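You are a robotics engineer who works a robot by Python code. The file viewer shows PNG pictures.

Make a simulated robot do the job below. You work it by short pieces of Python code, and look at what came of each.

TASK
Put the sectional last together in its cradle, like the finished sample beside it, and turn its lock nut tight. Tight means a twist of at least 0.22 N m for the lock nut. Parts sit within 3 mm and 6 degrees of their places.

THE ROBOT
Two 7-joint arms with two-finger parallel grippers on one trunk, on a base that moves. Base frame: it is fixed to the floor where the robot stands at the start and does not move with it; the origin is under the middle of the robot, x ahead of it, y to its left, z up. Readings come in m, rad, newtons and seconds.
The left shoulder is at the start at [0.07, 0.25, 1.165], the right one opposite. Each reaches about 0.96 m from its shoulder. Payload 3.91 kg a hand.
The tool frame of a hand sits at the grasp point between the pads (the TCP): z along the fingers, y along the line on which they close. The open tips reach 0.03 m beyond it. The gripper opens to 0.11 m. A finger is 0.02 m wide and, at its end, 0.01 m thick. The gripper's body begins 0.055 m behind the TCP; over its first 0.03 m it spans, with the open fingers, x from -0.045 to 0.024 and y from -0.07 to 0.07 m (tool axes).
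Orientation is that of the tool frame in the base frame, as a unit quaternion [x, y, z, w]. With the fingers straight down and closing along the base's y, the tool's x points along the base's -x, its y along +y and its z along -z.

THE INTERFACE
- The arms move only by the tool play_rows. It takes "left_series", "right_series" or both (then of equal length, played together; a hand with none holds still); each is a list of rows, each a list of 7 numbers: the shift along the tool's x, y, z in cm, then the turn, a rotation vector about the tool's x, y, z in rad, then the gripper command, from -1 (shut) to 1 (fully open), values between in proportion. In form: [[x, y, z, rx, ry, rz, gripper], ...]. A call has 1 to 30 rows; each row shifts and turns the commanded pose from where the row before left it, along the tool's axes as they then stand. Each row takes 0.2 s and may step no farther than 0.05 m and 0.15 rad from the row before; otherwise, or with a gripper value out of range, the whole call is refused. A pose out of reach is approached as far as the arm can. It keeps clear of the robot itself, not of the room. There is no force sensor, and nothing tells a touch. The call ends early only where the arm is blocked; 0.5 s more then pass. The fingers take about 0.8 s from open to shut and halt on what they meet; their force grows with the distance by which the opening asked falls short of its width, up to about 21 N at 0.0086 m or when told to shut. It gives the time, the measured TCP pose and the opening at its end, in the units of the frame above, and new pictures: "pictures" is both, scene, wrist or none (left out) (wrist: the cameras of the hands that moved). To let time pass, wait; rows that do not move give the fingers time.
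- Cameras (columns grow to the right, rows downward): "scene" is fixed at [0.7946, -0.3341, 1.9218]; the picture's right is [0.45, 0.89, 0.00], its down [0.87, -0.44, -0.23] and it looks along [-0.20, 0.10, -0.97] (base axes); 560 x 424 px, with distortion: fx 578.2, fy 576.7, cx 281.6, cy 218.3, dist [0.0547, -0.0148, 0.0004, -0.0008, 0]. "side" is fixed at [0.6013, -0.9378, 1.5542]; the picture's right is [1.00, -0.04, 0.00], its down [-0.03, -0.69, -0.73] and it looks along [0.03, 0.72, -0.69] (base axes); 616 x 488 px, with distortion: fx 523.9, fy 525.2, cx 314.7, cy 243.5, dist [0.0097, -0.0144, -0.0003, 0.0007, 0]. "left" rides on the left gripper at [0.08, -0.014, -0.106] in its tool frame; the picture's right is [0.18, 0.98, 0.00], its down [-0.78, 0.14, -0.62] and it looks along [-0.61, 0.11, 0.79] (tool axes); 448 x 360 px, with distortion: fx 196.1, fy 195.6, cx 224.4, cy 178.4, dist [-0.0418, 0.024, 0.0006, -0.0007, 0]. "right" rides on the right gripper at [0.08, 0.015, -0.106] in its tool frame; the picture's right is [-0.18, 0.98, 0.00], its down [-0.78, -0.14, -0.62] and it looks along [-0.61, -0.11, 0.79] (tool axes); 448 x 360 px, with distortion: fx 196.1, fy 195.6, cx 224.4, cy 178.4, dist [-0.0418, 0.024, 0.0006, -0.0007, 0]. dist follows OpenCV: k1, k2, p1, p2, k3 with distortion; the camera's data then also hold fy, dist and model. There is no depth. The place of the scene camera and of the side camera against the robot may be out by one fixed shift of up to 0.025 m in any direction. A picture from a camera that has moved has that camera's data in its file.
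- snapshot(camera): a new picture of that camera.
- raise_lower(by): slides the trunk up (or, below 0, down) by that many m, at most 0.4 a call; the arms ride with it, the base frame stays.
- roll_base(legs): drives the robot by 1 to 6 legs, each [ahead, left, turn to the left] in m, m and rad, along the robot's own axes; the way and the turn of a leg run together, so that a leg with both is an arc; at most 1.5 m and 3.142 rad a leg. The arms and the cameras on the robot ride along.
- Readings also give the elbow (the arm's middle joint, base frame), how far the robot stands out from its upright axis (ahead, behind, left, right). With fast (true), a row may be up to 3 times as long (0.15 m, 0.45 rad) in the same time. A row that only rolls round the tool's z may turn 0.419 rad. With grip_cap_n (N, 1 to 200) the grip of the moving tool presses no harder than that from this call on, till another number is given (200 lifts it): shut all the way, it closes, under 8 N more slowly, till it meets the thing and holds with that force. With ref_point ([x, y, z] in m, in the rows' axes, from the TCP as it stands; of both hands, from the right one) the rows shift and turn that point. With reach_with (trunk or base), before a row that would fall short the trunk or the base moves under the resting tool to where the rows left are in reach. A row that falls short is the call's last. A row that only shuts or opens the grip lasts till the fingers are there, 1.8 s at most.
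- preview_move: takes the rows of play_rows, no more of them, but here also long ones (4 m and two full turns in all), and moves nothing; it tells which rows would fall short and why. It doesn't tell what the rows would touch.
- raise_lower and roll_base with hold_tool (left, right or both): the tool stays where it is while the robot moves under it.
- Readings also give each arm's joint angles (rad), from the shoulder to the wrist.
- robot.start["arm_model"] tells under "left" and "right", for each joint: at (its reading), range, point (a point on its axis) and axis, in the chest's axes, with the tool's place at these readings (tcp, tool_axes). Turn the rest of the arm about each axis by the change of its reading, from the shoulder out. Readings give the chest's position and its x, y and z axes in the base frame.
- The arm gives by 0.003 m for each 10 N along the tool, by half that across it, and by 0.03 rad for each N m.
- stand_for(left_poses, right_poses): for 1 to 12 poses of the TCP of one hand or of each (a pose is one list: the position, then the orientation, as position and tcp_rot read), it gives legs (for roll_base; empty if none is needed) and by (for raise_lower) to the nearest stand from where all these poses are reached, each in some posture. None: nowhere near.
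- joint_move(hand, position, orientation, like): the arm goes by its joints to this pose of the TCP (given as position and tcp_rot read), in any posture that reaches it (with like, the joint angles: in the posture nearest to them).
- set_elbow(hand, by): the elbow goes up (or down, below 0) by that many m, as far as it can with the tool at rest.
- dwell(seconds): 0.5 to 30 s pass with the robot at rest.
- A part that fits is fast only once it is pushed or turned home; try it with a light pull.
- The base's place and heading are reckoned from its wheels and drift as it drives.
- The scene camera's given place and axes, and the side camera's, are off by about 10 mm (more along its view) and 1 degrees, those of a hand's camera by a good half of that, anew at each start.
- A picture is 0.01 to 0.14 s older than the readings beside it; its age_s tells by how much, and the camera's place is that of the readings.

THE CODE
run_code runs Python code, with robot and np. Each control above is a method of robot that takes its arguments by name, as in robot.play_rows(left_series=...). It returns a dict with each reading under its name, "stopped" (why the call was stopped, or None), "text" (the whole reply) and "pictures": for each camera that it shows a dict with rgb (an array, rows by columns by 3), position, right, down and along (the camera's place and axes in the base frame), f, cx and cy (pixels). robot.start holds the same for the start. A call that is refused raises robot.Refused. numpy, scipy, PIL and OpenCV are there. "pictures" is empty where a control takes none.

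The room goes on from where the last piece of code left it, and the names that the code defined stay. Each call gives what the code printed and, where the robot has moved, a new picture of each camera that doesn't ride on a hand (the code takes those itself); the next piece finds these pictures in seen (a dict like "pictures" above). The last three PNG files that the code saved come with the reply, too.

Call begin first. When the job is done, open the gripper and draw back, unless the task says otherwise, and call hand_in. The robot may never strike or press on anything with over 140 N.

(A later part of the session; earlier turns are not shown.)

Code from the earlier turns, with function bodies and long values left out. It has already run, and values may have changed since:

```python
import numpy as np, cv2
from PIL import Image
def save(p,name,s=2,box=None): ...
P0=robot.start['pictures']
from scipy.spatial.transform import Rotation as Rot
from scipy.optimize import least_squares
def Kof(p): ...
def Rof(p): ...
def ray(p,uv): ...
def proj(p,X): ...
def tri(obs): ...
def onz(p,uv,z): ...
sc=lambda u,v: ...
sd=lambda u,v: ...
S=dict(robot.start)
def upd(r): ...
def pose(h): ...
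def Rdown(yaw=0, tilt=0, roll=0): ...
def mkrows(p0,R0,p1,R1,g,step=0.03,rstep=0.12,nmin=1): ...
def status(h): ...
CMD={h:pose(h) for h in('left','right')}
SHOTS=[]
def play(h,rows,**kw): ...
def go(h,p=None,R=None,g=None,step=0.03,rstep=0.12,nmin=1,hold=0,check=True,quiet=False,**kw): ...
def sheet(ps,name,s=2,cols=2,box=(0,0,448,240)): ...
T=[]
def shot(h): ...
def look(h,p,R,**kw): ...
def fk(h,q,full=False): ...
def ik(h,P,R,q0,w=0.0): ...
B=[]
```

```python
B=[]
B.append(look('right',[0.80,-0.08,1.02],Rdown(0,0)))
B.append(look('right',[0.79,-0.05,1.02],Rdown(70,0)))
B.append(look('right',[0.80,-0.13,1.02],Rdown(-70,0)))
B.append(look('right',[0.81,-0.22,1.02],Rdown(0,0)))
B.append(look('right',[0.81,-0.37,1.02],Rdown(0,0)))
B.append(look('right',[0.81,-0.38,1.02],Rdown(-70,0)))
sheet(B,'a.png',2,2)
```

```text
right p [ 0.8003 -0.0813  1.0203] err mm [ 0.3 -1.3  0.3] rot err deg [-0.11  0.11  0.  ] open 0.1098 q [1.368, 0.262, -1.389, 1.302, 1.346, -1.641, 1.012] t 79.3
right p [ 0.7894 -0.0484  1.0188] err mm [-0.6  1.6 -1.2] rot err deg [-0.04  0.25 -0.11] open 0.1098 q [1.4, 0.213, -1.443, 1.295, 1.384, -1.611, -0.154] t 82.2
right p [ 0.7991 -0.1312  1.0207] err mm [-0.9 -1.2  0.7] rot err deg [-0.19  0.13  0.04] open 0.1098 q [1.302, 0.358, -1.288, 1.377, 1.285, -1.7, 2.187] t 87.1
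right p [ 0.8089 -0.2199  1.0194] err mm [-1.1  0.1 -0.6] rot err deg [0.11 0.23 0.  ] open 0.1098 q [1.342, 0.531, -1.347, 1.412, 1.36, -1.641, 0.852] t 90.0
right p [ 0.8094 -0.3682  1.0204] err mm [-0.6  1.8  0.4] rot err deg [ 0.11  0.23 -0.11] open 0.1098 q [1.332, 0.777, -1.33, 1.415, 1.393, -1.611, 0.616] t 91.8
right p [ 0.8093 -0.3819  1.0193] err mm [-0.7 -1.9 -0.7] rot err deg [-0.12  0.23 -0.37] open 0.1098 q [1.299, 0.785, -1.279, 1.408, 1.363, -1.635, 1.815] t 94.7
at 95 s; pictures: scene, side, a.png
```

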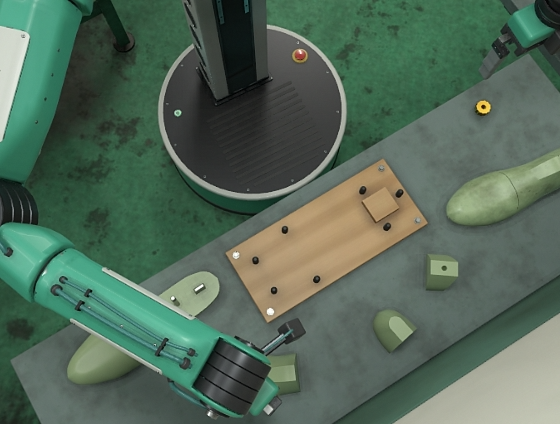

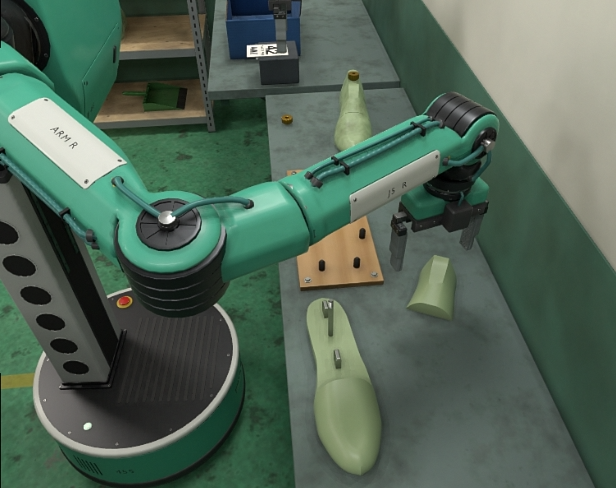

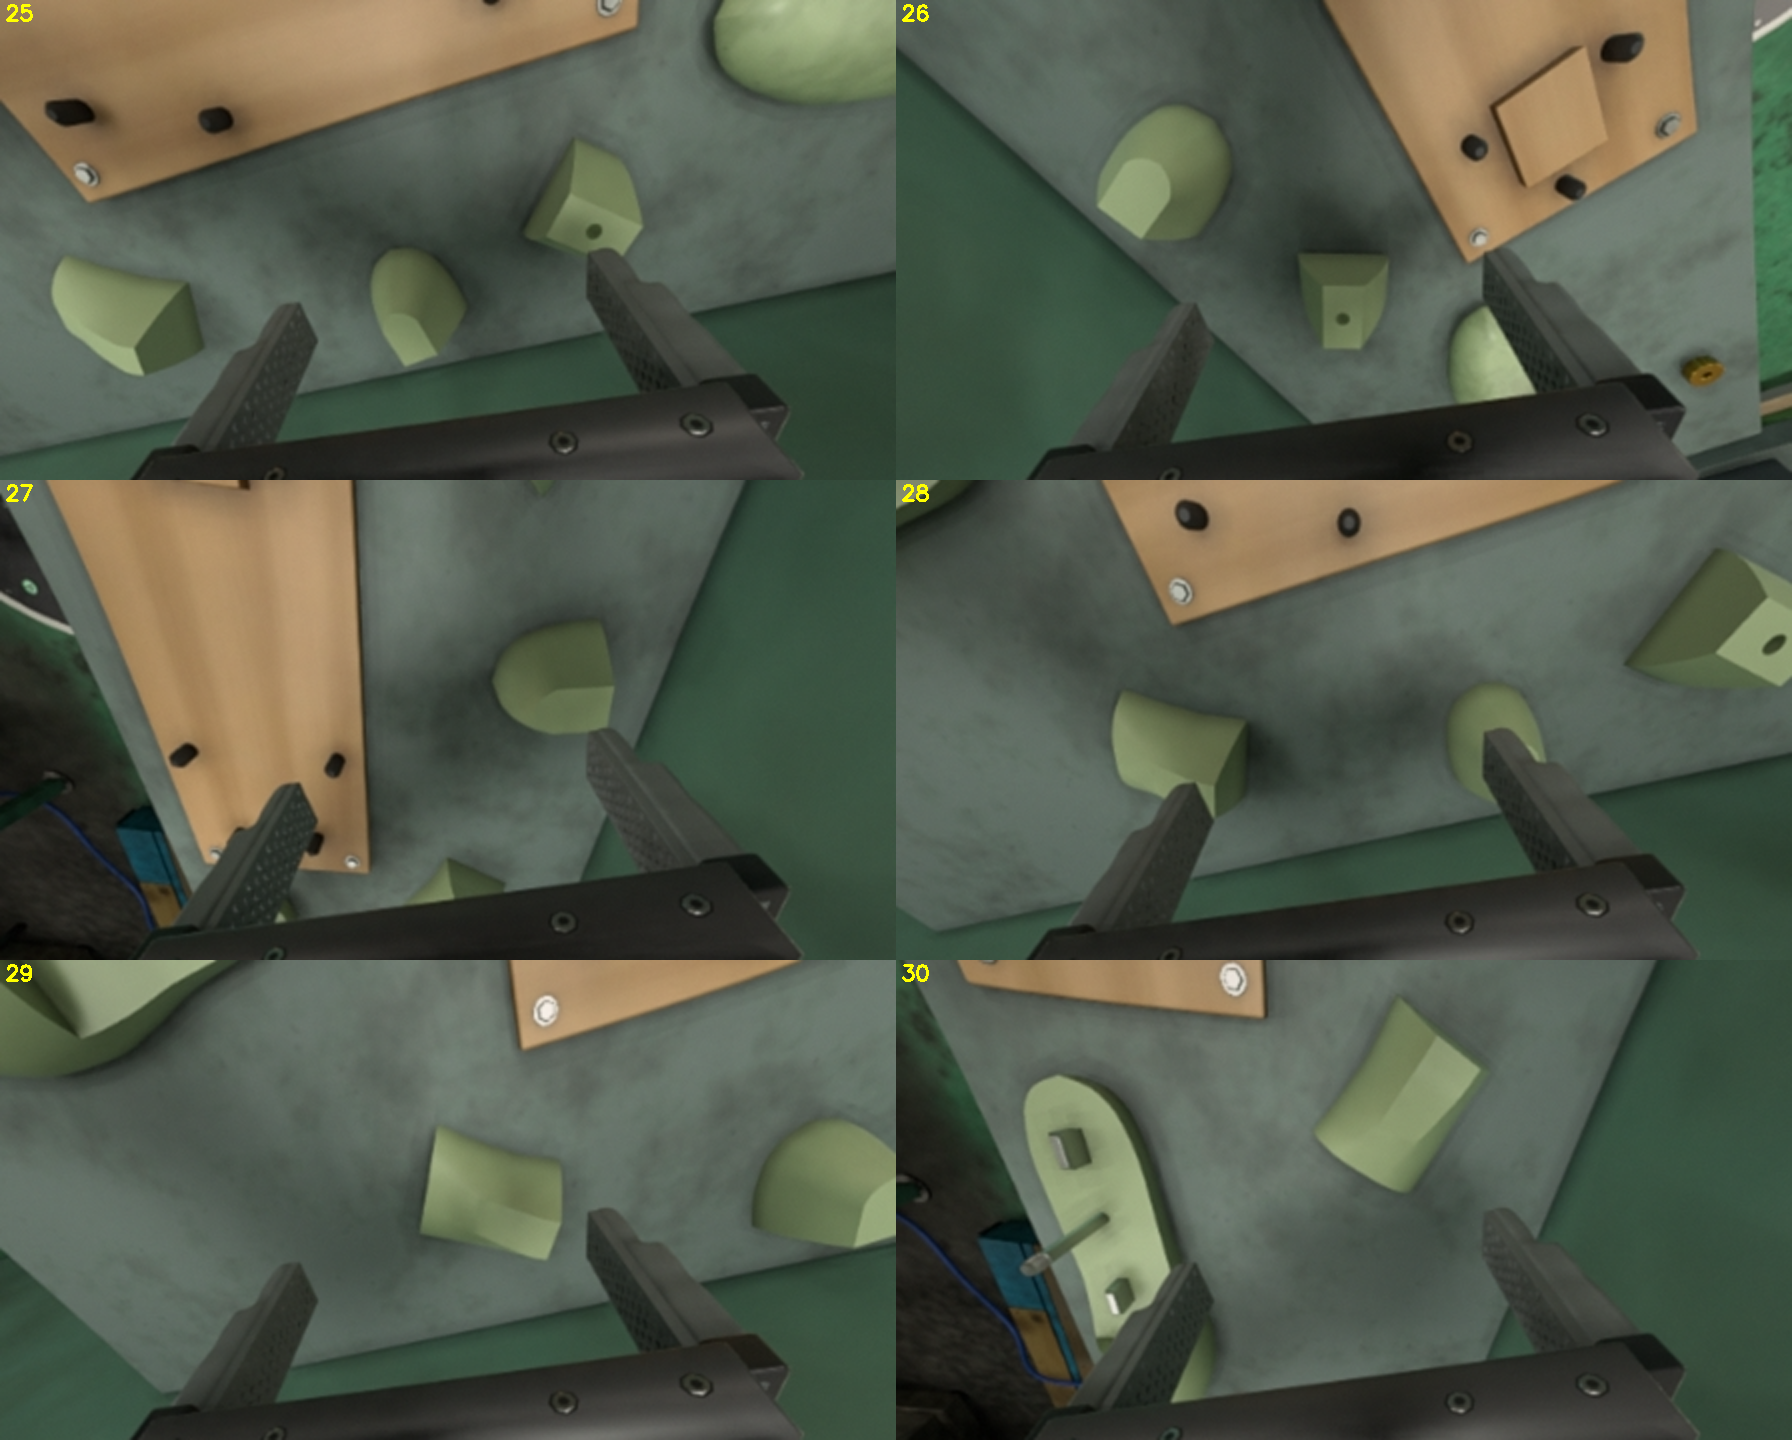

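```python
for p_ in T: p_.setdefault('cmd',None)
for k in('scene','side'):
    p_=dict(P0[k]);p_['hand']=k;SHOTS.append(p_);p_['id']=len(SHOTS)-1;print(k,p_['id'])
# nominal hand-eye from the reported data
HE={}
for h in('left','right'):
    ps=[p_ for p_ in SHOTS if p_['hand']==h]
    t=np.mean([p_['tcp'][1].inv().apply(p_['position']-p_['tcp'][0]) for p_ in ps],0)
    R=Rot.concatenate([p_['tcp'][1].inv()*Rot.from_matrix(Rof(p_)) for p_ in ps]).mean()
    HE[h]=(t,R);print(h,t,R.as_matrix().T)
HE0=dict(HE)
def tcp_est(p_):
    h=p_['hand'];t,R=HE0[h]
    Rt=Rot.concatenate([Rot.from_matrix(Rof(p_))*R.inv(),p_['tcp'][1]]).mean()
    return (p_['tcp'][0]+np.array(p_['position'])-Rt.apply(t))/2,Rt
# hand mask
def handmask(h):
    m=np.zeros((360,448),np.uint8)
    if h=='right': poly=[(0,245),(62,240),(70,222),(88,218),(113,172),(140,148),(154,149),(163,170),(141,218),(318,192),(290,150),(290,122),(308,120),(320,137),(335,138),(368,186),(382,186),(398,204),(448,250),(448,360),(0,360)]
    else: poly=[(0,240),(32,214),(52,178),(72,176),(108,136),(124,136),(138,121),(154,122),(154,150),(130,187),(300,210),(279,168),(287,146),(303,147),(324,170),(348,214),(362,218),(380,250),(448,260),(448,360),(0,360)]
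    cv2.fillPoly(m,[np.array(poly)],1);return m>0
HM={h:handmask(h) for h in('left','right')}
def blob(p_,uv,kind,rad=12):
    im=p_['rgb'].astype(np.float32);H,W=im.shape[:2]
    u,v=int(round(uv[0])),int(round(uv[1]))
    if not(0<=u<W and 0<=v<H): return None
    V=im.max(2);sat=(im[...,0]-im[...,2])/(im[...,0]+5)
    if kind=='peg':
        loc=V[max(v-20,0):v+20,max(u-20,0):u+20];m=V<0.5*np.percentile(loc,70)
    else: m=(sat<0.27)&(V>70)
    n,lab,st,ce=cv2.connectedComponentsWithStats(m.astype(np.uint8),connectivity=4)
    best=None
    for i in range(1,n):
        x,y,w,hh,a=st[i]
        if a<8 or a>500 or x==0 or y==0 or x+w>=W or y+hh>=H: continue
        d=np.linalg.norm(ce[i]-uv)
        if d<rad and (best is None or d<best[0]): best=(d,i)
    if best is None: return None
    mm=cv2.dilate((lab==best[1]).astype(np.uint8),np.ones((3,3)))>0
    if p_['hand'] in HM and (mm&HM[p_['hand']]).any(): return None
    cs,_=cv2.findContours((lab==best[1]).astype(np.uint8),cv2.RETR_EXTERNAL,cv2.CHAIN_APPROX_NONE)
    f=np.zeros((H,W),np.uint8);cv2.drawContours(f,cs,-1,1,-1);yy,xx=np.nonzero(f)
    return np.array([xx.mean(),yy.mean()])
c2=lambda u,v:np.array([(u+.5)/2-.5,(v+.5)/2-.5])
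c3=lambda u,v:np.array([(u+.5)/3-.5,(v+.5)/3-.5])
init={'s1':[(23,c2(271,134)),(12,c2(467,17))],'s2':[(23,c2(343,285)),(12,c2(259,90))],'s3':[(23,c2(741,185)),(26,c2(583,238))],'s4':[(24,c2(589,56)),(26,c2(771,124))],
'p1':[(23,c2(320,168)),(12,c2(428,90))],'p2':[(23,c2(356,251)),(12,c2(320,125))],'p3':[(23,c2(413,102)),(12,c2(492,214))],'p4':[(23,c2(456,254)),(12,c2(339,255))],
'p5':[(23,c2(681,42)),(12,c2(514,394))],'p6':[(23,c2(669,183)),(26,c2(578,147))],'p7':[(23,c2(766,93)),(26,c2(674,187))]}
X0={}
for k,o in init.items():
    X0[k],e=tri([(SHOTS[i],uv) for i,uv in o]);print(k,X0[k],e)
```

```text
scene 31
side 32
left [ 0.08   -0.0148 -0.106 ] [[ 0.1777  0.9841 -0.0003]
 [-0.776   0.14   -0.615 ]
 [-0.6052  0.1095  0.7885]]
right [ 0.0799  0.0151 -0.1068] [[-0.1779  0.9841 -0.0006]
 [-0.7755 -0.1405 -0.6155]
 [-0.6058 -0.109   0.7881]]
s1 [ 0.621  -0.3146  0.8551] [0.0028, 0.0028]
s2 [ 0.7424 -0.3038  0.859 ] [0.003, 0.003]
s3 [0.7155 0.0236 0.8481] [0.0023, 0.0023]
s4 [0.5928 0.0107 0.8517] [0.003, 0.003]
p1 [ 0.6477 -0.2868  0.8618] [0.0029, 0.0029]
p2 [ 0.7133 -0.2813  0.8628] [0.0033, 0.0033]
p3 [ 0.6201 -0.2112  0.8631] [0.003, 0.003]
p4 [ 0.7305 -0.2016  0.8624] [0.0031, 0.0031]
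p5 [ 0.6185 -0.0416  0.8612] [0.0031, 0.0031]
p6 [ 0.7004 -0.0397  0.8616] [0.003, 0.003]
p7 [0.6534 0.0146 0.8604] [0.0028, 0.0028]
at 95 s; pictures: none, as the robot has not moved
```

```python
OBS=[]
for p_ in SHOTS:
    if p_['hand'] not in HM or 2<=p_['id']<=7: continue
    for k,X in X0.items():
        if (X-p_['position'])@p_['along']<0.03: continue
        Xc=(X-p_['position'])@Rof(p_)
        if np.hypot(Xc[0],Xc[1])/Xc[2]>1.5: continue
        uv=blob(p_,proj(p_,X)[0],'peg' if k[0]=='p' else 'screw')
        if uv is not None: OBS.append((p_['id'],k,uv))
fx={'s1':((708,766),(173,690)),'s2':((811,935),(372,673)),'s3':((1253,661),(292,359)),'s4':((1144,504),(132,370)),
'p1':((766,781),(215,647)),'p2':((822,871),(320,638)),'p3':((854,689),(169,564)),'p4':((950,837),(337,550)),'p5':((1088,570),(164,405)),'p6':((1161,681),(278,398)),'p7':((1198,579),(212,355))}
for k,(a,b) in fx.items():
    for i,uv in((31,sc(*a)),(32,sd(*b))):
        uv2=blob(SHOTS[i],np.array(uv),'peg',3) if k[0]=='p' else None
        OBS.append((i,k,np.array(uv) if uv2 is None else uv2))
def mk(p_,pos,R):
    q=dict(p_);M=R.as_matrix();q['position']=np.array(pos);q['right'],q['down'],q['along']=M.T;return q
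def ba(OBS,X0,sig=0.35,extra=None,verbose=True):
    ids=sorted({o[0] for o in OBS});names=sorted({o[1] for o in OBS})
    te={i:tcp_est(SHOTS[i]) for i in ids if SHOTS[i]['hand'] in HM}
    by={i:([names.index(o[1]) for o in OBS if o[0]==i],np.array([o[2] for o in OBS if o[0]==i])) for i in ids}
    def unpack(x):
        he={h:(HE0[h][0]+x[6*j:6*j+3],HE0[h][1]*Rot.from_rotvec(x[6*j+3:6*j+6])) for j,h in enumerate(('left','right'))}
        D=x[12:12+6*len(ids)].reshape(-1,6);X=x[12+6*len(ids):].reshape(-1,3);cams={}
        for i,d in zip(ids,D):
            p_=SHOTS[i]
            if i in te:
                P=te[i][0]+d[:3];R=Rot.from_rotvec(d[3:])*te[i][1];t,Rc=he[p_['hand']];cams[i]=mk(p_,P+R.apply(t),R*Rc)
            else: cams[i]=mk(p_,p_['position']+d[:3],Rot.from_rotvec(d[3:])*Rot.from_matrix(Rof(p_)))
        return he,D,X,cams
    def f(x):
        he,D,X,cams=unpack(x);r=[]
        for i in ids: r.append(((proj(cams[i],X[by[i][0]])-by[i][1])/sig).ravel())
        for i,d in zip(ids,D): r.append(d/([.0007]*3+[.001]*3) if i in te else d/([.025]*3+[.015]*3))
        r.append(x[:12]/(([.006]*3+[.01]*3)*2))
        if extra: r.append(extra(he))
        return np.concatenate(r)
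    x0=np.r_[np.zeros(12+6*len(ids)),np.ravel([X0[k] for k in names])]
    s=least_squares(f,x0,loss='soft_l1',f_scale=2,x_scale=0.001,max_nfev=30)
    he,D,X,cams=unpack(s.x);cov=np.linalg.inv(s.jac.T@s.jac);sd_=np.sqrt(np.diag(cov))
    if verbose:
        print('he',s.x[:12].reshape(2,6)*1000,'\nsd',sd_[:12].reshape(2,6)*1000)
        for i,d in zip(ids,D):
            e=proj(cams[i],X[by[i][0]])-by[i][1];print(i,SHOTS[i]['hand'],len(e),'rms %.2f max %.2f'%(np.sqrt((e**2).mean()),abs(e).max()),np.round(d*1000,1))
        for k,x in zip(names,X): print(k,x)
    return he,dict(zip(names,X)),cams
he,XB,CAM=ba(OBS,X0)
```

```text
he [[-1.6411  3.1432 -6.6135 -7.4016  4.9854 -0.1151]
 [-3.4205  1.9085 -0.1934 -8.9532 -0.8853  9.9265]] 
sd [[1.0862 0.8018 1.5689 3.3944 2.0493 1.5795]
 [0.8743 0.7196 1.5541 2.941  1.8353 1.372 ]]
0 right 10 rms 0.13 max 0.24 [ 0.9  0.2  0.6  0.1 -0.3 -0.1]
1 right 5 rms 0.10 max 0.22 [ 0.8  0.1  0.1 -0.  -0.2 -0.3]
8 right 2 rms 0.14 max 0.20 [ 0.1 -0.5 -0.2 -0.3 -0.  -0.1]
9 right 1 rms 0.07 max 0.07 [-0.   0.2  0.1  0.1 -0.   0. ]
10 right 2 rms 0.14 max 0.23 [-0.2 -0.1  0.  -0.   0.1  0.1]
11 right 6 rms 0.08 max 0.14 [-1.2  0.5  0.   0.1  0.3  0.3]
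12 right 5 rms 0.07 max 0.14 [ 0.5 -0.6  0.2 -0.2 -0.2 -0. ]
13 left 2 rms 0.05 max 0.09 [-0.2 -0.2  0.1 -0.2  0.1 -0.1]
14 left 4 rms 0.16 max 0.29 [ 0.3  0.4 -0.3  0.3  0.   0.2]
15 left 2 rms 0.18 max 0.25 [ 0.2 -0.1  0.2 -0.  -0.1  0.1]
16 left 1 rms 0.10 max 0.13 [-0.1  0.5 -0.4  0.4 -0.  -0.1]
17 left 3 rms 0.11 max 0.18 [-0.7 -0.1  0.1 -0.   0.2 -0.3]
18 left 7 rms 0.16 max 0.38 [-0.5  0.3 -0.1  0.1  0.2  0. ]
19 left 7 rms 0.11 max 0.21 [ 0.  -0.  -0.1  0.   0.   0.3]
20 left 11 rms 0.16 max 0.53 [ 0.9 -0.6  0.8 -0.1 -0.4 -0.4]
21 left 6 rms 0.78 max 2.28 [-0.4  0.3 -0.4  0.1  0.1  0.2]
22 left 4 rms 0.12 max 0.23 [ 0.1 -0.3  0.3 -0.2 -0.1  0.1]
23 right 10 rms 0.14 max 0.28 [-0.   0.7  0.   0.2  0.  -0.3]
24 right 9 rms 0.16 max 0.38 [-0.2 -0.6 -0.1 -0.   0.1  0.3]
25 right 3 rms 0.09 max 0.13 [ 0.2 -0.5  0.4 -0.3 -0.   0.3]
26 right 4 rms 0.17 max 0.25 [ 0.3 -0.3 -0.4 -0.1 -0.2 -0. ]
27 right 3 rms 0.12 max 0.21 [-0.2  0.6 -0.6  0.3 -0.  -0.1]
28 right 3 rms 0.08 max 0.13 [-0.   0.2 -0.1  0.  -0.  -0.1]
29 right 1 rms 0.08 max 0.11 [-0.5  0.1  0.   0.   0.2  0.1]
31 scene 11 rms 0.14 max 0.27 [ 18.   14.6 -12.1   4.4  -3.9 -13.9]
32 side 11 rms 0.20 max 0.75 [13.8  3.5  4.2 -8.   3.5  2.8]
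p1 [ 0.6481 -0.2809  0.8722]
p2 [ 0.7117 -0.2764  0.8727]
p3 [ 0.6223 -0.2077  0.8723]
p4 [ 0.7295 -0.1991  0.8723]
p5 [ 0.6228 -0.0437  0.8721]
p6 [ 0.7034 -0.0383  0.8717]
p7 [0.659  0.0137 0.8725]
s1 [ 0.6218 -0.3079  0.8648]
s2 [ 0.7412 -0.2994  0.8652]
s3 [0.7182 0.0198 0.8643]
s4 [0.5989 0.0112 0.8643]
at 95 s; pictures: none, as the robot has not moved
```

```python
HE=he
def toolcam(h,p_=None):
    p_=p_ or [s for s in SHOTS if s['hand']==h][-1]
    return mk(p_,HE[h][0],HE[h][1])
def crop(p_,box,s=6,lines=(),pts=(),grid=True,gain=None):
    x0,y0,x1,y1=box;im=p_['rgb']
    M=np.array([[s,0,(0.5-x0)*s-0.5],[0,s,(0.5-y0)*s-0.5]],float)
    o=cv2.warpAffine(im,M,(int((x1-x0)*s),int((y1-y0)*s)),flags=cv2.INTER_CUBIC)
    if gain:
        lo,hi=np.percentile(o,[1,99.5]);o=np.clip((o.astype(np.float32)-lo)/(hi-lo)*255,0,255).astype(np.uint8)
    tp=lambda uv:tuple(np.clip(np.round(((np.array(uv)-[x0,y0]+.5)*s-.5)*16),-1e6,1e6).astype(int).tolist())
    for L in lines:
        col=(255,0,0)
        if isinstance(L,tuple): L,col=L
        uv=proj(p_,L)
        for a,b in zip(uv[:-1],uv[1:]): cv2.line(o,tp(a),tp(b),col,1,cv2.LINE_AA,4)
    for X in pts: cv2.circle(o,tp(proj(p_,X)[0]),32,(255,0,255),-1,cv2.LINE_AA,4)
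    if grid:
        for u in range((x0//10+1)*10,x1,10):
            x=int((u-x0+.5)*s);cv2.line(o,(x,0),(x,6),(255,255,0),1)
            if u%20==0: cv2.putText(o,str(u),(x-12,18),0,0.4,(255,255,0),1)
        for v in range((y0//10+1)*10,y1,10):
            y=int((v-y0+.5)*s);cv2.line(o,(0,y),(6,y),(255,255,0),1)
            if v%20==0: cv2.putText(o,str(v),(8,y+4),0,0.4,(255,255,0),1)
    cv2.putText(o,'#'+str(p_.get('id','')),(o.shape[1]-50,o.shape[0]-8),0,0.55,(0,255,255),2)
    return o
def tile(ims,name,cols=2):
    h=max(i.shape[0] for i in ims);w=max(i.shape[1] for i in ims)
    ims=[np.pad(i,((0,h-i.shape[0]),(0,w-i.shape[1]),(0,0))) for i in ims]
    while len(ims)%cols: ims.append(ims[0]*0)
    Image.fromarray(np.vstack([np.hstack(ims[i:i+cols]) for i in range(0,len(ims),cols)])).save(name)
def fingers(op):
    L=[]
    for s in(-1,1):
        y=s*op/2;L.append(np.array([[.01,y,-.02],[.01,y,.03],[-.01,y,.03],[-.01,y,-.02]]));L.append(np.array([[.01,y,.03],[.01,y+s*.01,.03],[.01,y+s*.01,0]]))
    return L
ims=[]
for h,i in(('right',29),('left',16)):
    c=toolcam(h,SHOTS[i])
    for b in((100,110,180,200),(270,110,350,200)): ims.append(crop(c,b,8,fingers(0.1098),gain=1))
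tile(ims,'a.png')
```

```text
at 95 s; pictures: a.png
```

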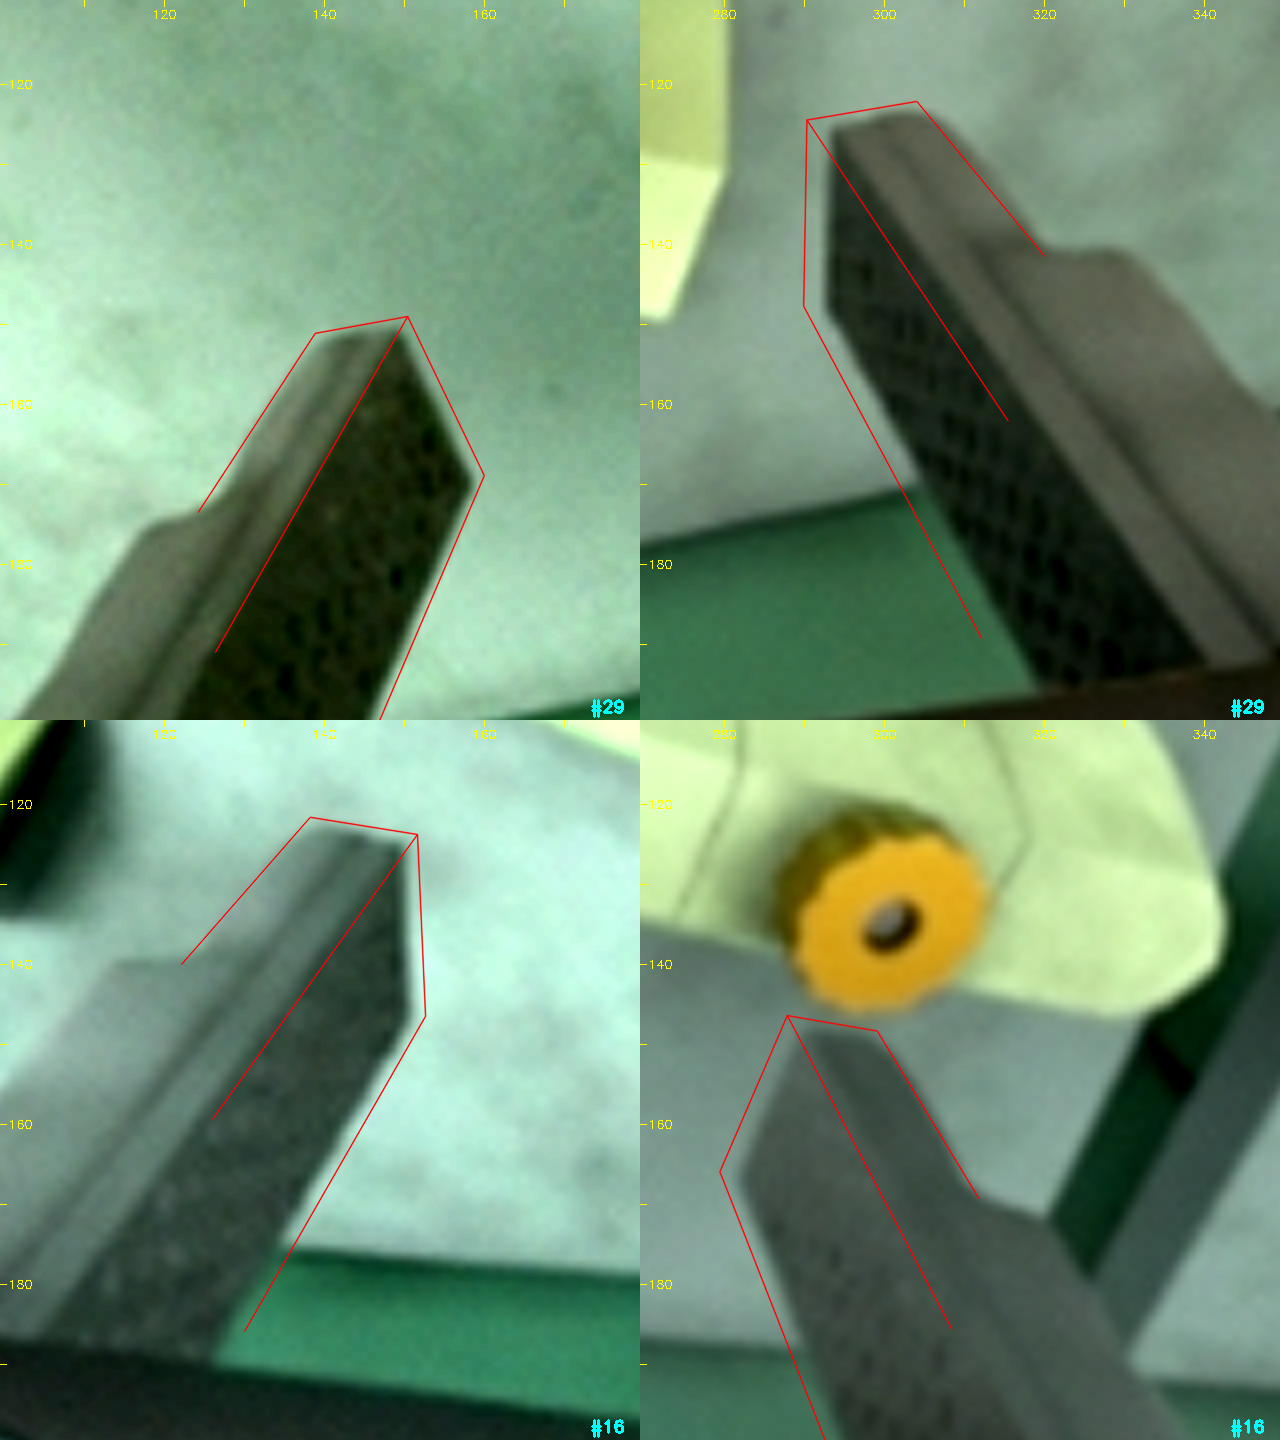

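```python
go('right',[0.70,-0.16,1.06],Rdown(-70,15))
FS=[]
for g in(0.0,-1.0):
    for h in('right','left'):
        go(h,g=g,hold=1,quiet=True);FS.append(shot(h));print(h,FS[-1]['id'],S[h+'_opening'])
for h in('right','left'): go(h,g=1,quiet=True)
ims=[crop(toolcam(p_['hand'],p_),(160,115,290,185),7,fingers(p_['open']),gain=1) for p_ in FS]
tile(ims,'a.png')
```

```text
right p [ 0.6984 -0.1584  1.0596] err mm [-1.6  1.6 -0.4] rot err deg [ 0.01  0.02 -0.2 ] open 0.1098 q [1.244, 0.613, -1.196, 1.766, 1.532, -1.616, 2.328] t 97.0
right 33 0.0555
left 34 0.0556
right 35 0.0
left 36 0.0001
at 104 s; pictures: scene, side, a.png
```

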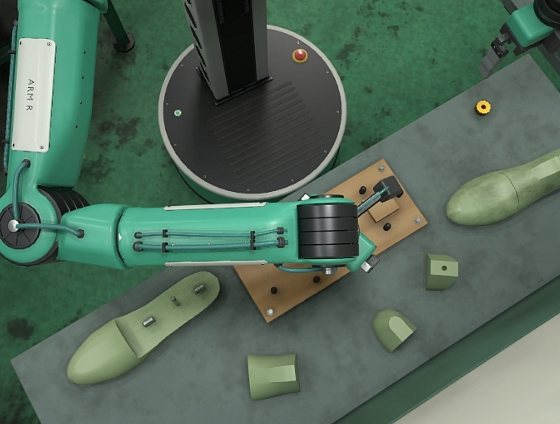

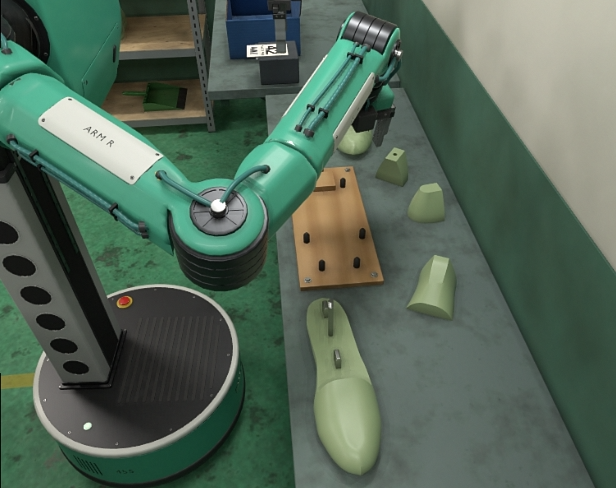

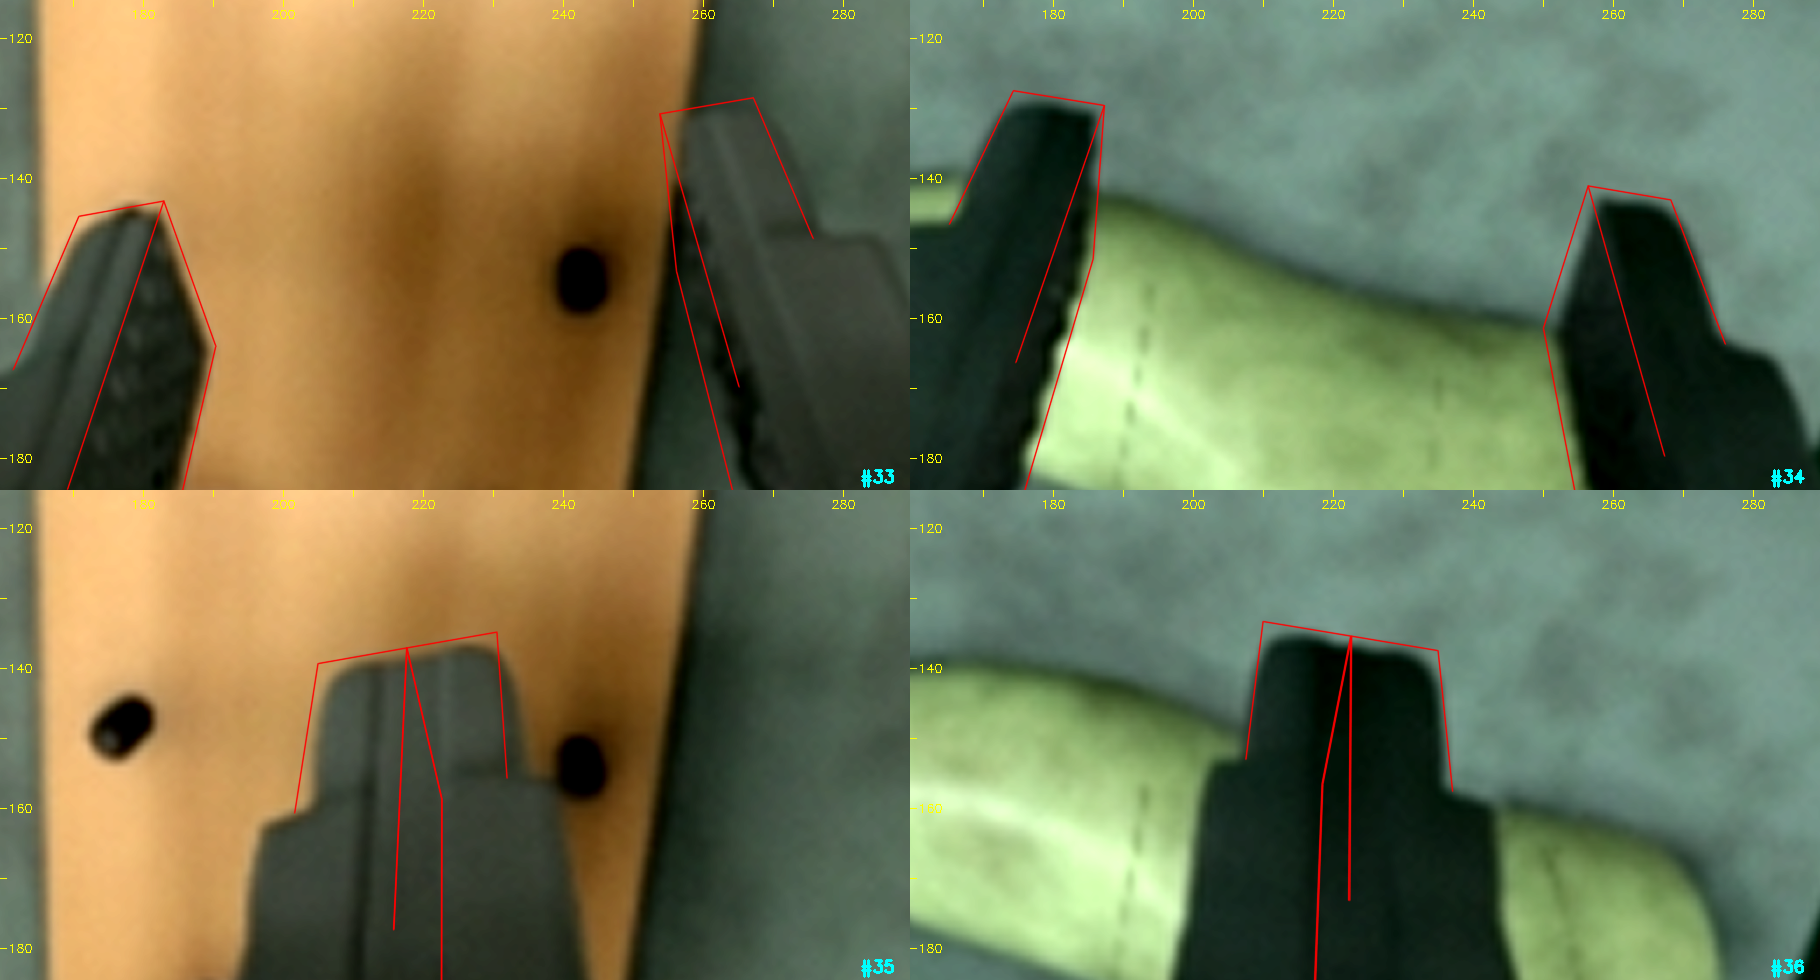

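```python
FO={'right':[(.1098,-1,1,149.5,150.5),(.1098,-1,-1,158.7,169.8),(.1098,1,1,293.2,125.5),(.1098,1,-1,292.8,148.5),(.0555,-1,1,181.5,144.3),(.0555,-1,-1,189.3,165),(.0555,1,1,256.5,131.8)],
'left':[(.1097,-1,1,150,125.3),(.1097,-1,-1,150.8,147.3),(.1097,1,1,290,148.5),(.1097,1,-1,281.7,167),(.0556,-1,1,186,131),(.0556,1,1,258,143),(.0556,1,-1,252,162.3)]}
def fextra(he):
    r=[]
    for h in FO:
        c=mk(SHOTS[29],*he[h]);a=np.array(FO[h])
        X=np.c_[a[:,2]*.0098,a[:,1]*(a[:,0]/2+.0009),np.full(len(a),.0298)]
        r.append(((proj(c,X)-a[:,3:])/0.5).ravel())
    return np.concatenate(r)
def cal(p_,usecmd=False):
    P,R=tcp_est(p_);t,Rc=HE[p_['hand']];q=mk(p_,P+R.apply(t),R*Rc);q['T']=(P,R);return q
for i in(33,):
    c=cal(SHOTS[i])
    for k,X in XB.items():
        uv=blob(c,proj(c,X)[0],'peg' if k[0]=='p' else 'screw',3)
        if uv is not None: OBS.append((i,k,uv))
OBS=[o for o in OBS if o[0] not in CAM or np.linalg.norm(proj(CAM[o[0]],XB[o[1]])[0]-o[2])<1.0]
HE,XB,CAM=ba(OBS,XB,sig=0.25,extra=fextra);print(fextra(HE)*.5)
def ortho(c,z,x0,x1,y0,y1,res=0.0005):
    xs=np.arange(x0,x1,res);ys=np.arange(y0,y1,res);Y,X=np.meshgrid(ys,xs)
    P=np.c_[X.ravel(),Y.ravel(),np.full(X.size,z)];uv=proj(c,P).reshape(*X.shape,2).astype(np.float32)
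    return cv2.remap(c['rgb'],uv[...,0],uv[...,1],cv2.INTER_CUBIC)
```

```text
he [[-1.7128  2.7562 -4.6061 -7.4803  5.4936  0.2581]
 [-3.7127  1.1902  1.6965 -8.1232  0.4212 10.4229]] 
sd [[0.4216 0.3214 0.3755 2.0199 1.4322 1.0842]
 [0.3779 0.3039 0.3486 1.7079 1.2507 0.9897]]
0 right 10 rms 0.13 max 0.24 [ 0.8  0.3  0.5  0.1 -0.4 -0.1]
1 right 5 rms 0.11 max 0.26 [ 0.9  0.2 -0.1 -0.1 -0.2 -0.4]
8 right 2 rms 0.12 max 0.17 [ 0.1 -0.6 -0.3 -0.3 -0.  -0.1]
9 right 1 rms 0.04 max 0.06 [-0.1  0.2  0.1  0.1  0.   0.1]
10 right 2 rms 0.15 max 0.23 [-0.3 -0.3  0.  -0.1  0.1  0.1]
11 right 6 rms 0.05 max 0.09 [-1.3  0.4 -0.   0.1  0.4  0.3]
12 right 5 rms 0.07 max 0.15 [ 0.2 -0.9  0.3 -0.2 -0.1 -0.1]
13 left 2 rms 0.04 max 0.07 [-0.2 -0.3  0.2 -0.2  0.1 -0.1]
14 left 4 rms 0.13 max 0.21 [ 0.2  0.3 -0.2  0.2  0.1  0.4]
15 left 2 rms 0.18 max 0.22 [-0.2 -0.3 -0.1  0.   0.  -0.2]
16 left 1 rms 0.05 max 0.06 [-0.1  0.5 -0.4  0.4 -0.  -0.1]
17 left 3 rms 0.10 max 0.16 [-1.2 -0.   0.2 -0.   0.3 -0.5]
18 left 7 rms 0.16 max 0.42 [-0.4  0.4  0.   0.2  0.1  0.2]
19 left 7 rms 0.13 max 0.24 [ 0.3 -0.2 -0.1  0.  -0.1  0.6]
20 left 11 rms 0.16 max 0.53 [ 0.9 -0.5  0.9 -0.1 -0.5 -0.3]
21 left 5 rms 0.17 max 0.28 [-0.   0.7 -0.6  0.2  0.1 -0.2]
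22 left 4 rms 0.11 max 0.22 [ 0.4 -0.2  0.5 -0.3 -0.1  0.3]
23 right 10 rms 0.14 max 0.27 [-0.1  0.8 -0.   0.   0.  -0.4]
24 right 9 rms 0.16 max 0.30 [-0.3 -0.5  0.   0.1  0.1  0.5]
25 right 3 rms 0.08 max 0.13 [ 0.1 -0.3  0.4 -0.3  0.   0.3]
26 right 4 rms 0.16 max 0.28 [ 0.1 -0.5 -0.4 -0.1 -0.1 -0. ]
27 right 3 rms 0.08 max 0.14 [-0.1  0.7 -0.7  0.4 -0.1 -0. ]
28 right 3 rms 0.08 max 0.13 [-0.1  0.4 -0.1  0.1  0.  -0.2]
29 right 1 rms 0.05 max 0.06 [-0.6  0.3  0.   0.1  0.2  0. ]
31 scene 11 rms 0.13 max 0.27 [ 19.3  14.  -14.4   4.9  -2.8 -13.6]
32 side 11 rms 0.20 max 0.76 [14.5  3.   2.3 -7.8  4.2  3.1]
33 right 5 rms 0.14 max 0.24 [ 0.9 -0.5 -0.  -0.2 -0.3 -0.4]
p1 [ 0.6482 -0.281   0.8703]
p2 [ 0.7118 -0.2765  0.8706]
p3 [ 0.6224 -0.2078  0.8703]
p4 [ 0.7295 -0.1992  0.8704]
p5 [ 0.6227 -0.0439  0.8701]
p6 [ 0.7035 -0.0384  0.8698]
p7 [0.6591 0.0136 0.8707]
s1 [ 0.6219 -0.308   0.8629]
s2 [ 0.7413 -0.2995  0.8632]
s3 [0.7183 0.0197 0.8625]
s4 [0.5989 0.0111 0.8625]
[-0.3597  0.0285  0.0168  0.3428 -0.1371 -0.17   -0.3523 -0.1132  0.4258  0.3326  0.0532  0.089  -0.4941 -0.1492  0.0944 -0.2562  0.4103  0.1865 -0.1514
 -0.3866 -0.319   0.3252  0.0417 -0.1808  0.1439 -0.2725 -0.3134  0.4273]
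at 104 s; pictures: none, as the robot has not moved
```

```python
def C(i):
    return CAM[i] if i in CAM else cal(SHOTS[i])
def around(c,X,r=30,s=7,**kw):
    uv=proj(c,X)[0];u,v=int(round(uv[0])),int(round(uv[1]))
    rx,ry=(r,r) if np.isscalar(r) else r
    return crop(c,(u-rx,v-ry,u+rx,v+ry),s,**kw)
st,e=tri([(C(8),c2(574,182)),(C(9),c2(523,301)),(C(11),c2(397,72)),(C(1),c3(766,320))]);print('stud top',st,e)
k1,e=tri([(C(8),c2(621,131)),(C(11),c2(434,151)),(C(1),c3(846,243)),(C(20),c2(31,64))]);print('rear tenon top',k1,e)
k2,e=tri([(C(8),c2(453,191)),(C(9),c2(431,222)),(C(10),c2(431,225)),(C(1),c3(615,324))]);print('front tenon top',k2,e)
tile([around(C(i),k1-[0,0,.007],20,11,pts=[k1]) for i in(1,8,11,20,30,0,23,31)],'a.png',4)
tile([around(C(i),k2-[0,0,.007],20,11,pts=[k2]) for i in(1,8,9,10,30,0,31,32)],'b.png',4)
tile([around(C(i),st-[0,0,.025],36,6,pts=[st]) for i in(1,8,9,10,11,30,0,32)],'c.png',4)
```

```text
stud top [ 0.6538 -0.4331  0.9547] [0.0003, 0.0008, 0.0004, 0.0005]
rear tenon top [ 0.6491 -0.391   0.8934] [0.0004, 0.0004, 0.0002, 0.0003]
front tenon top [ 0.6625 -0.4913  0.8985] [0.0001, 0.001, 0.001, 0.0]
at 104 s; pictures: a.png, b.png, c.png
```

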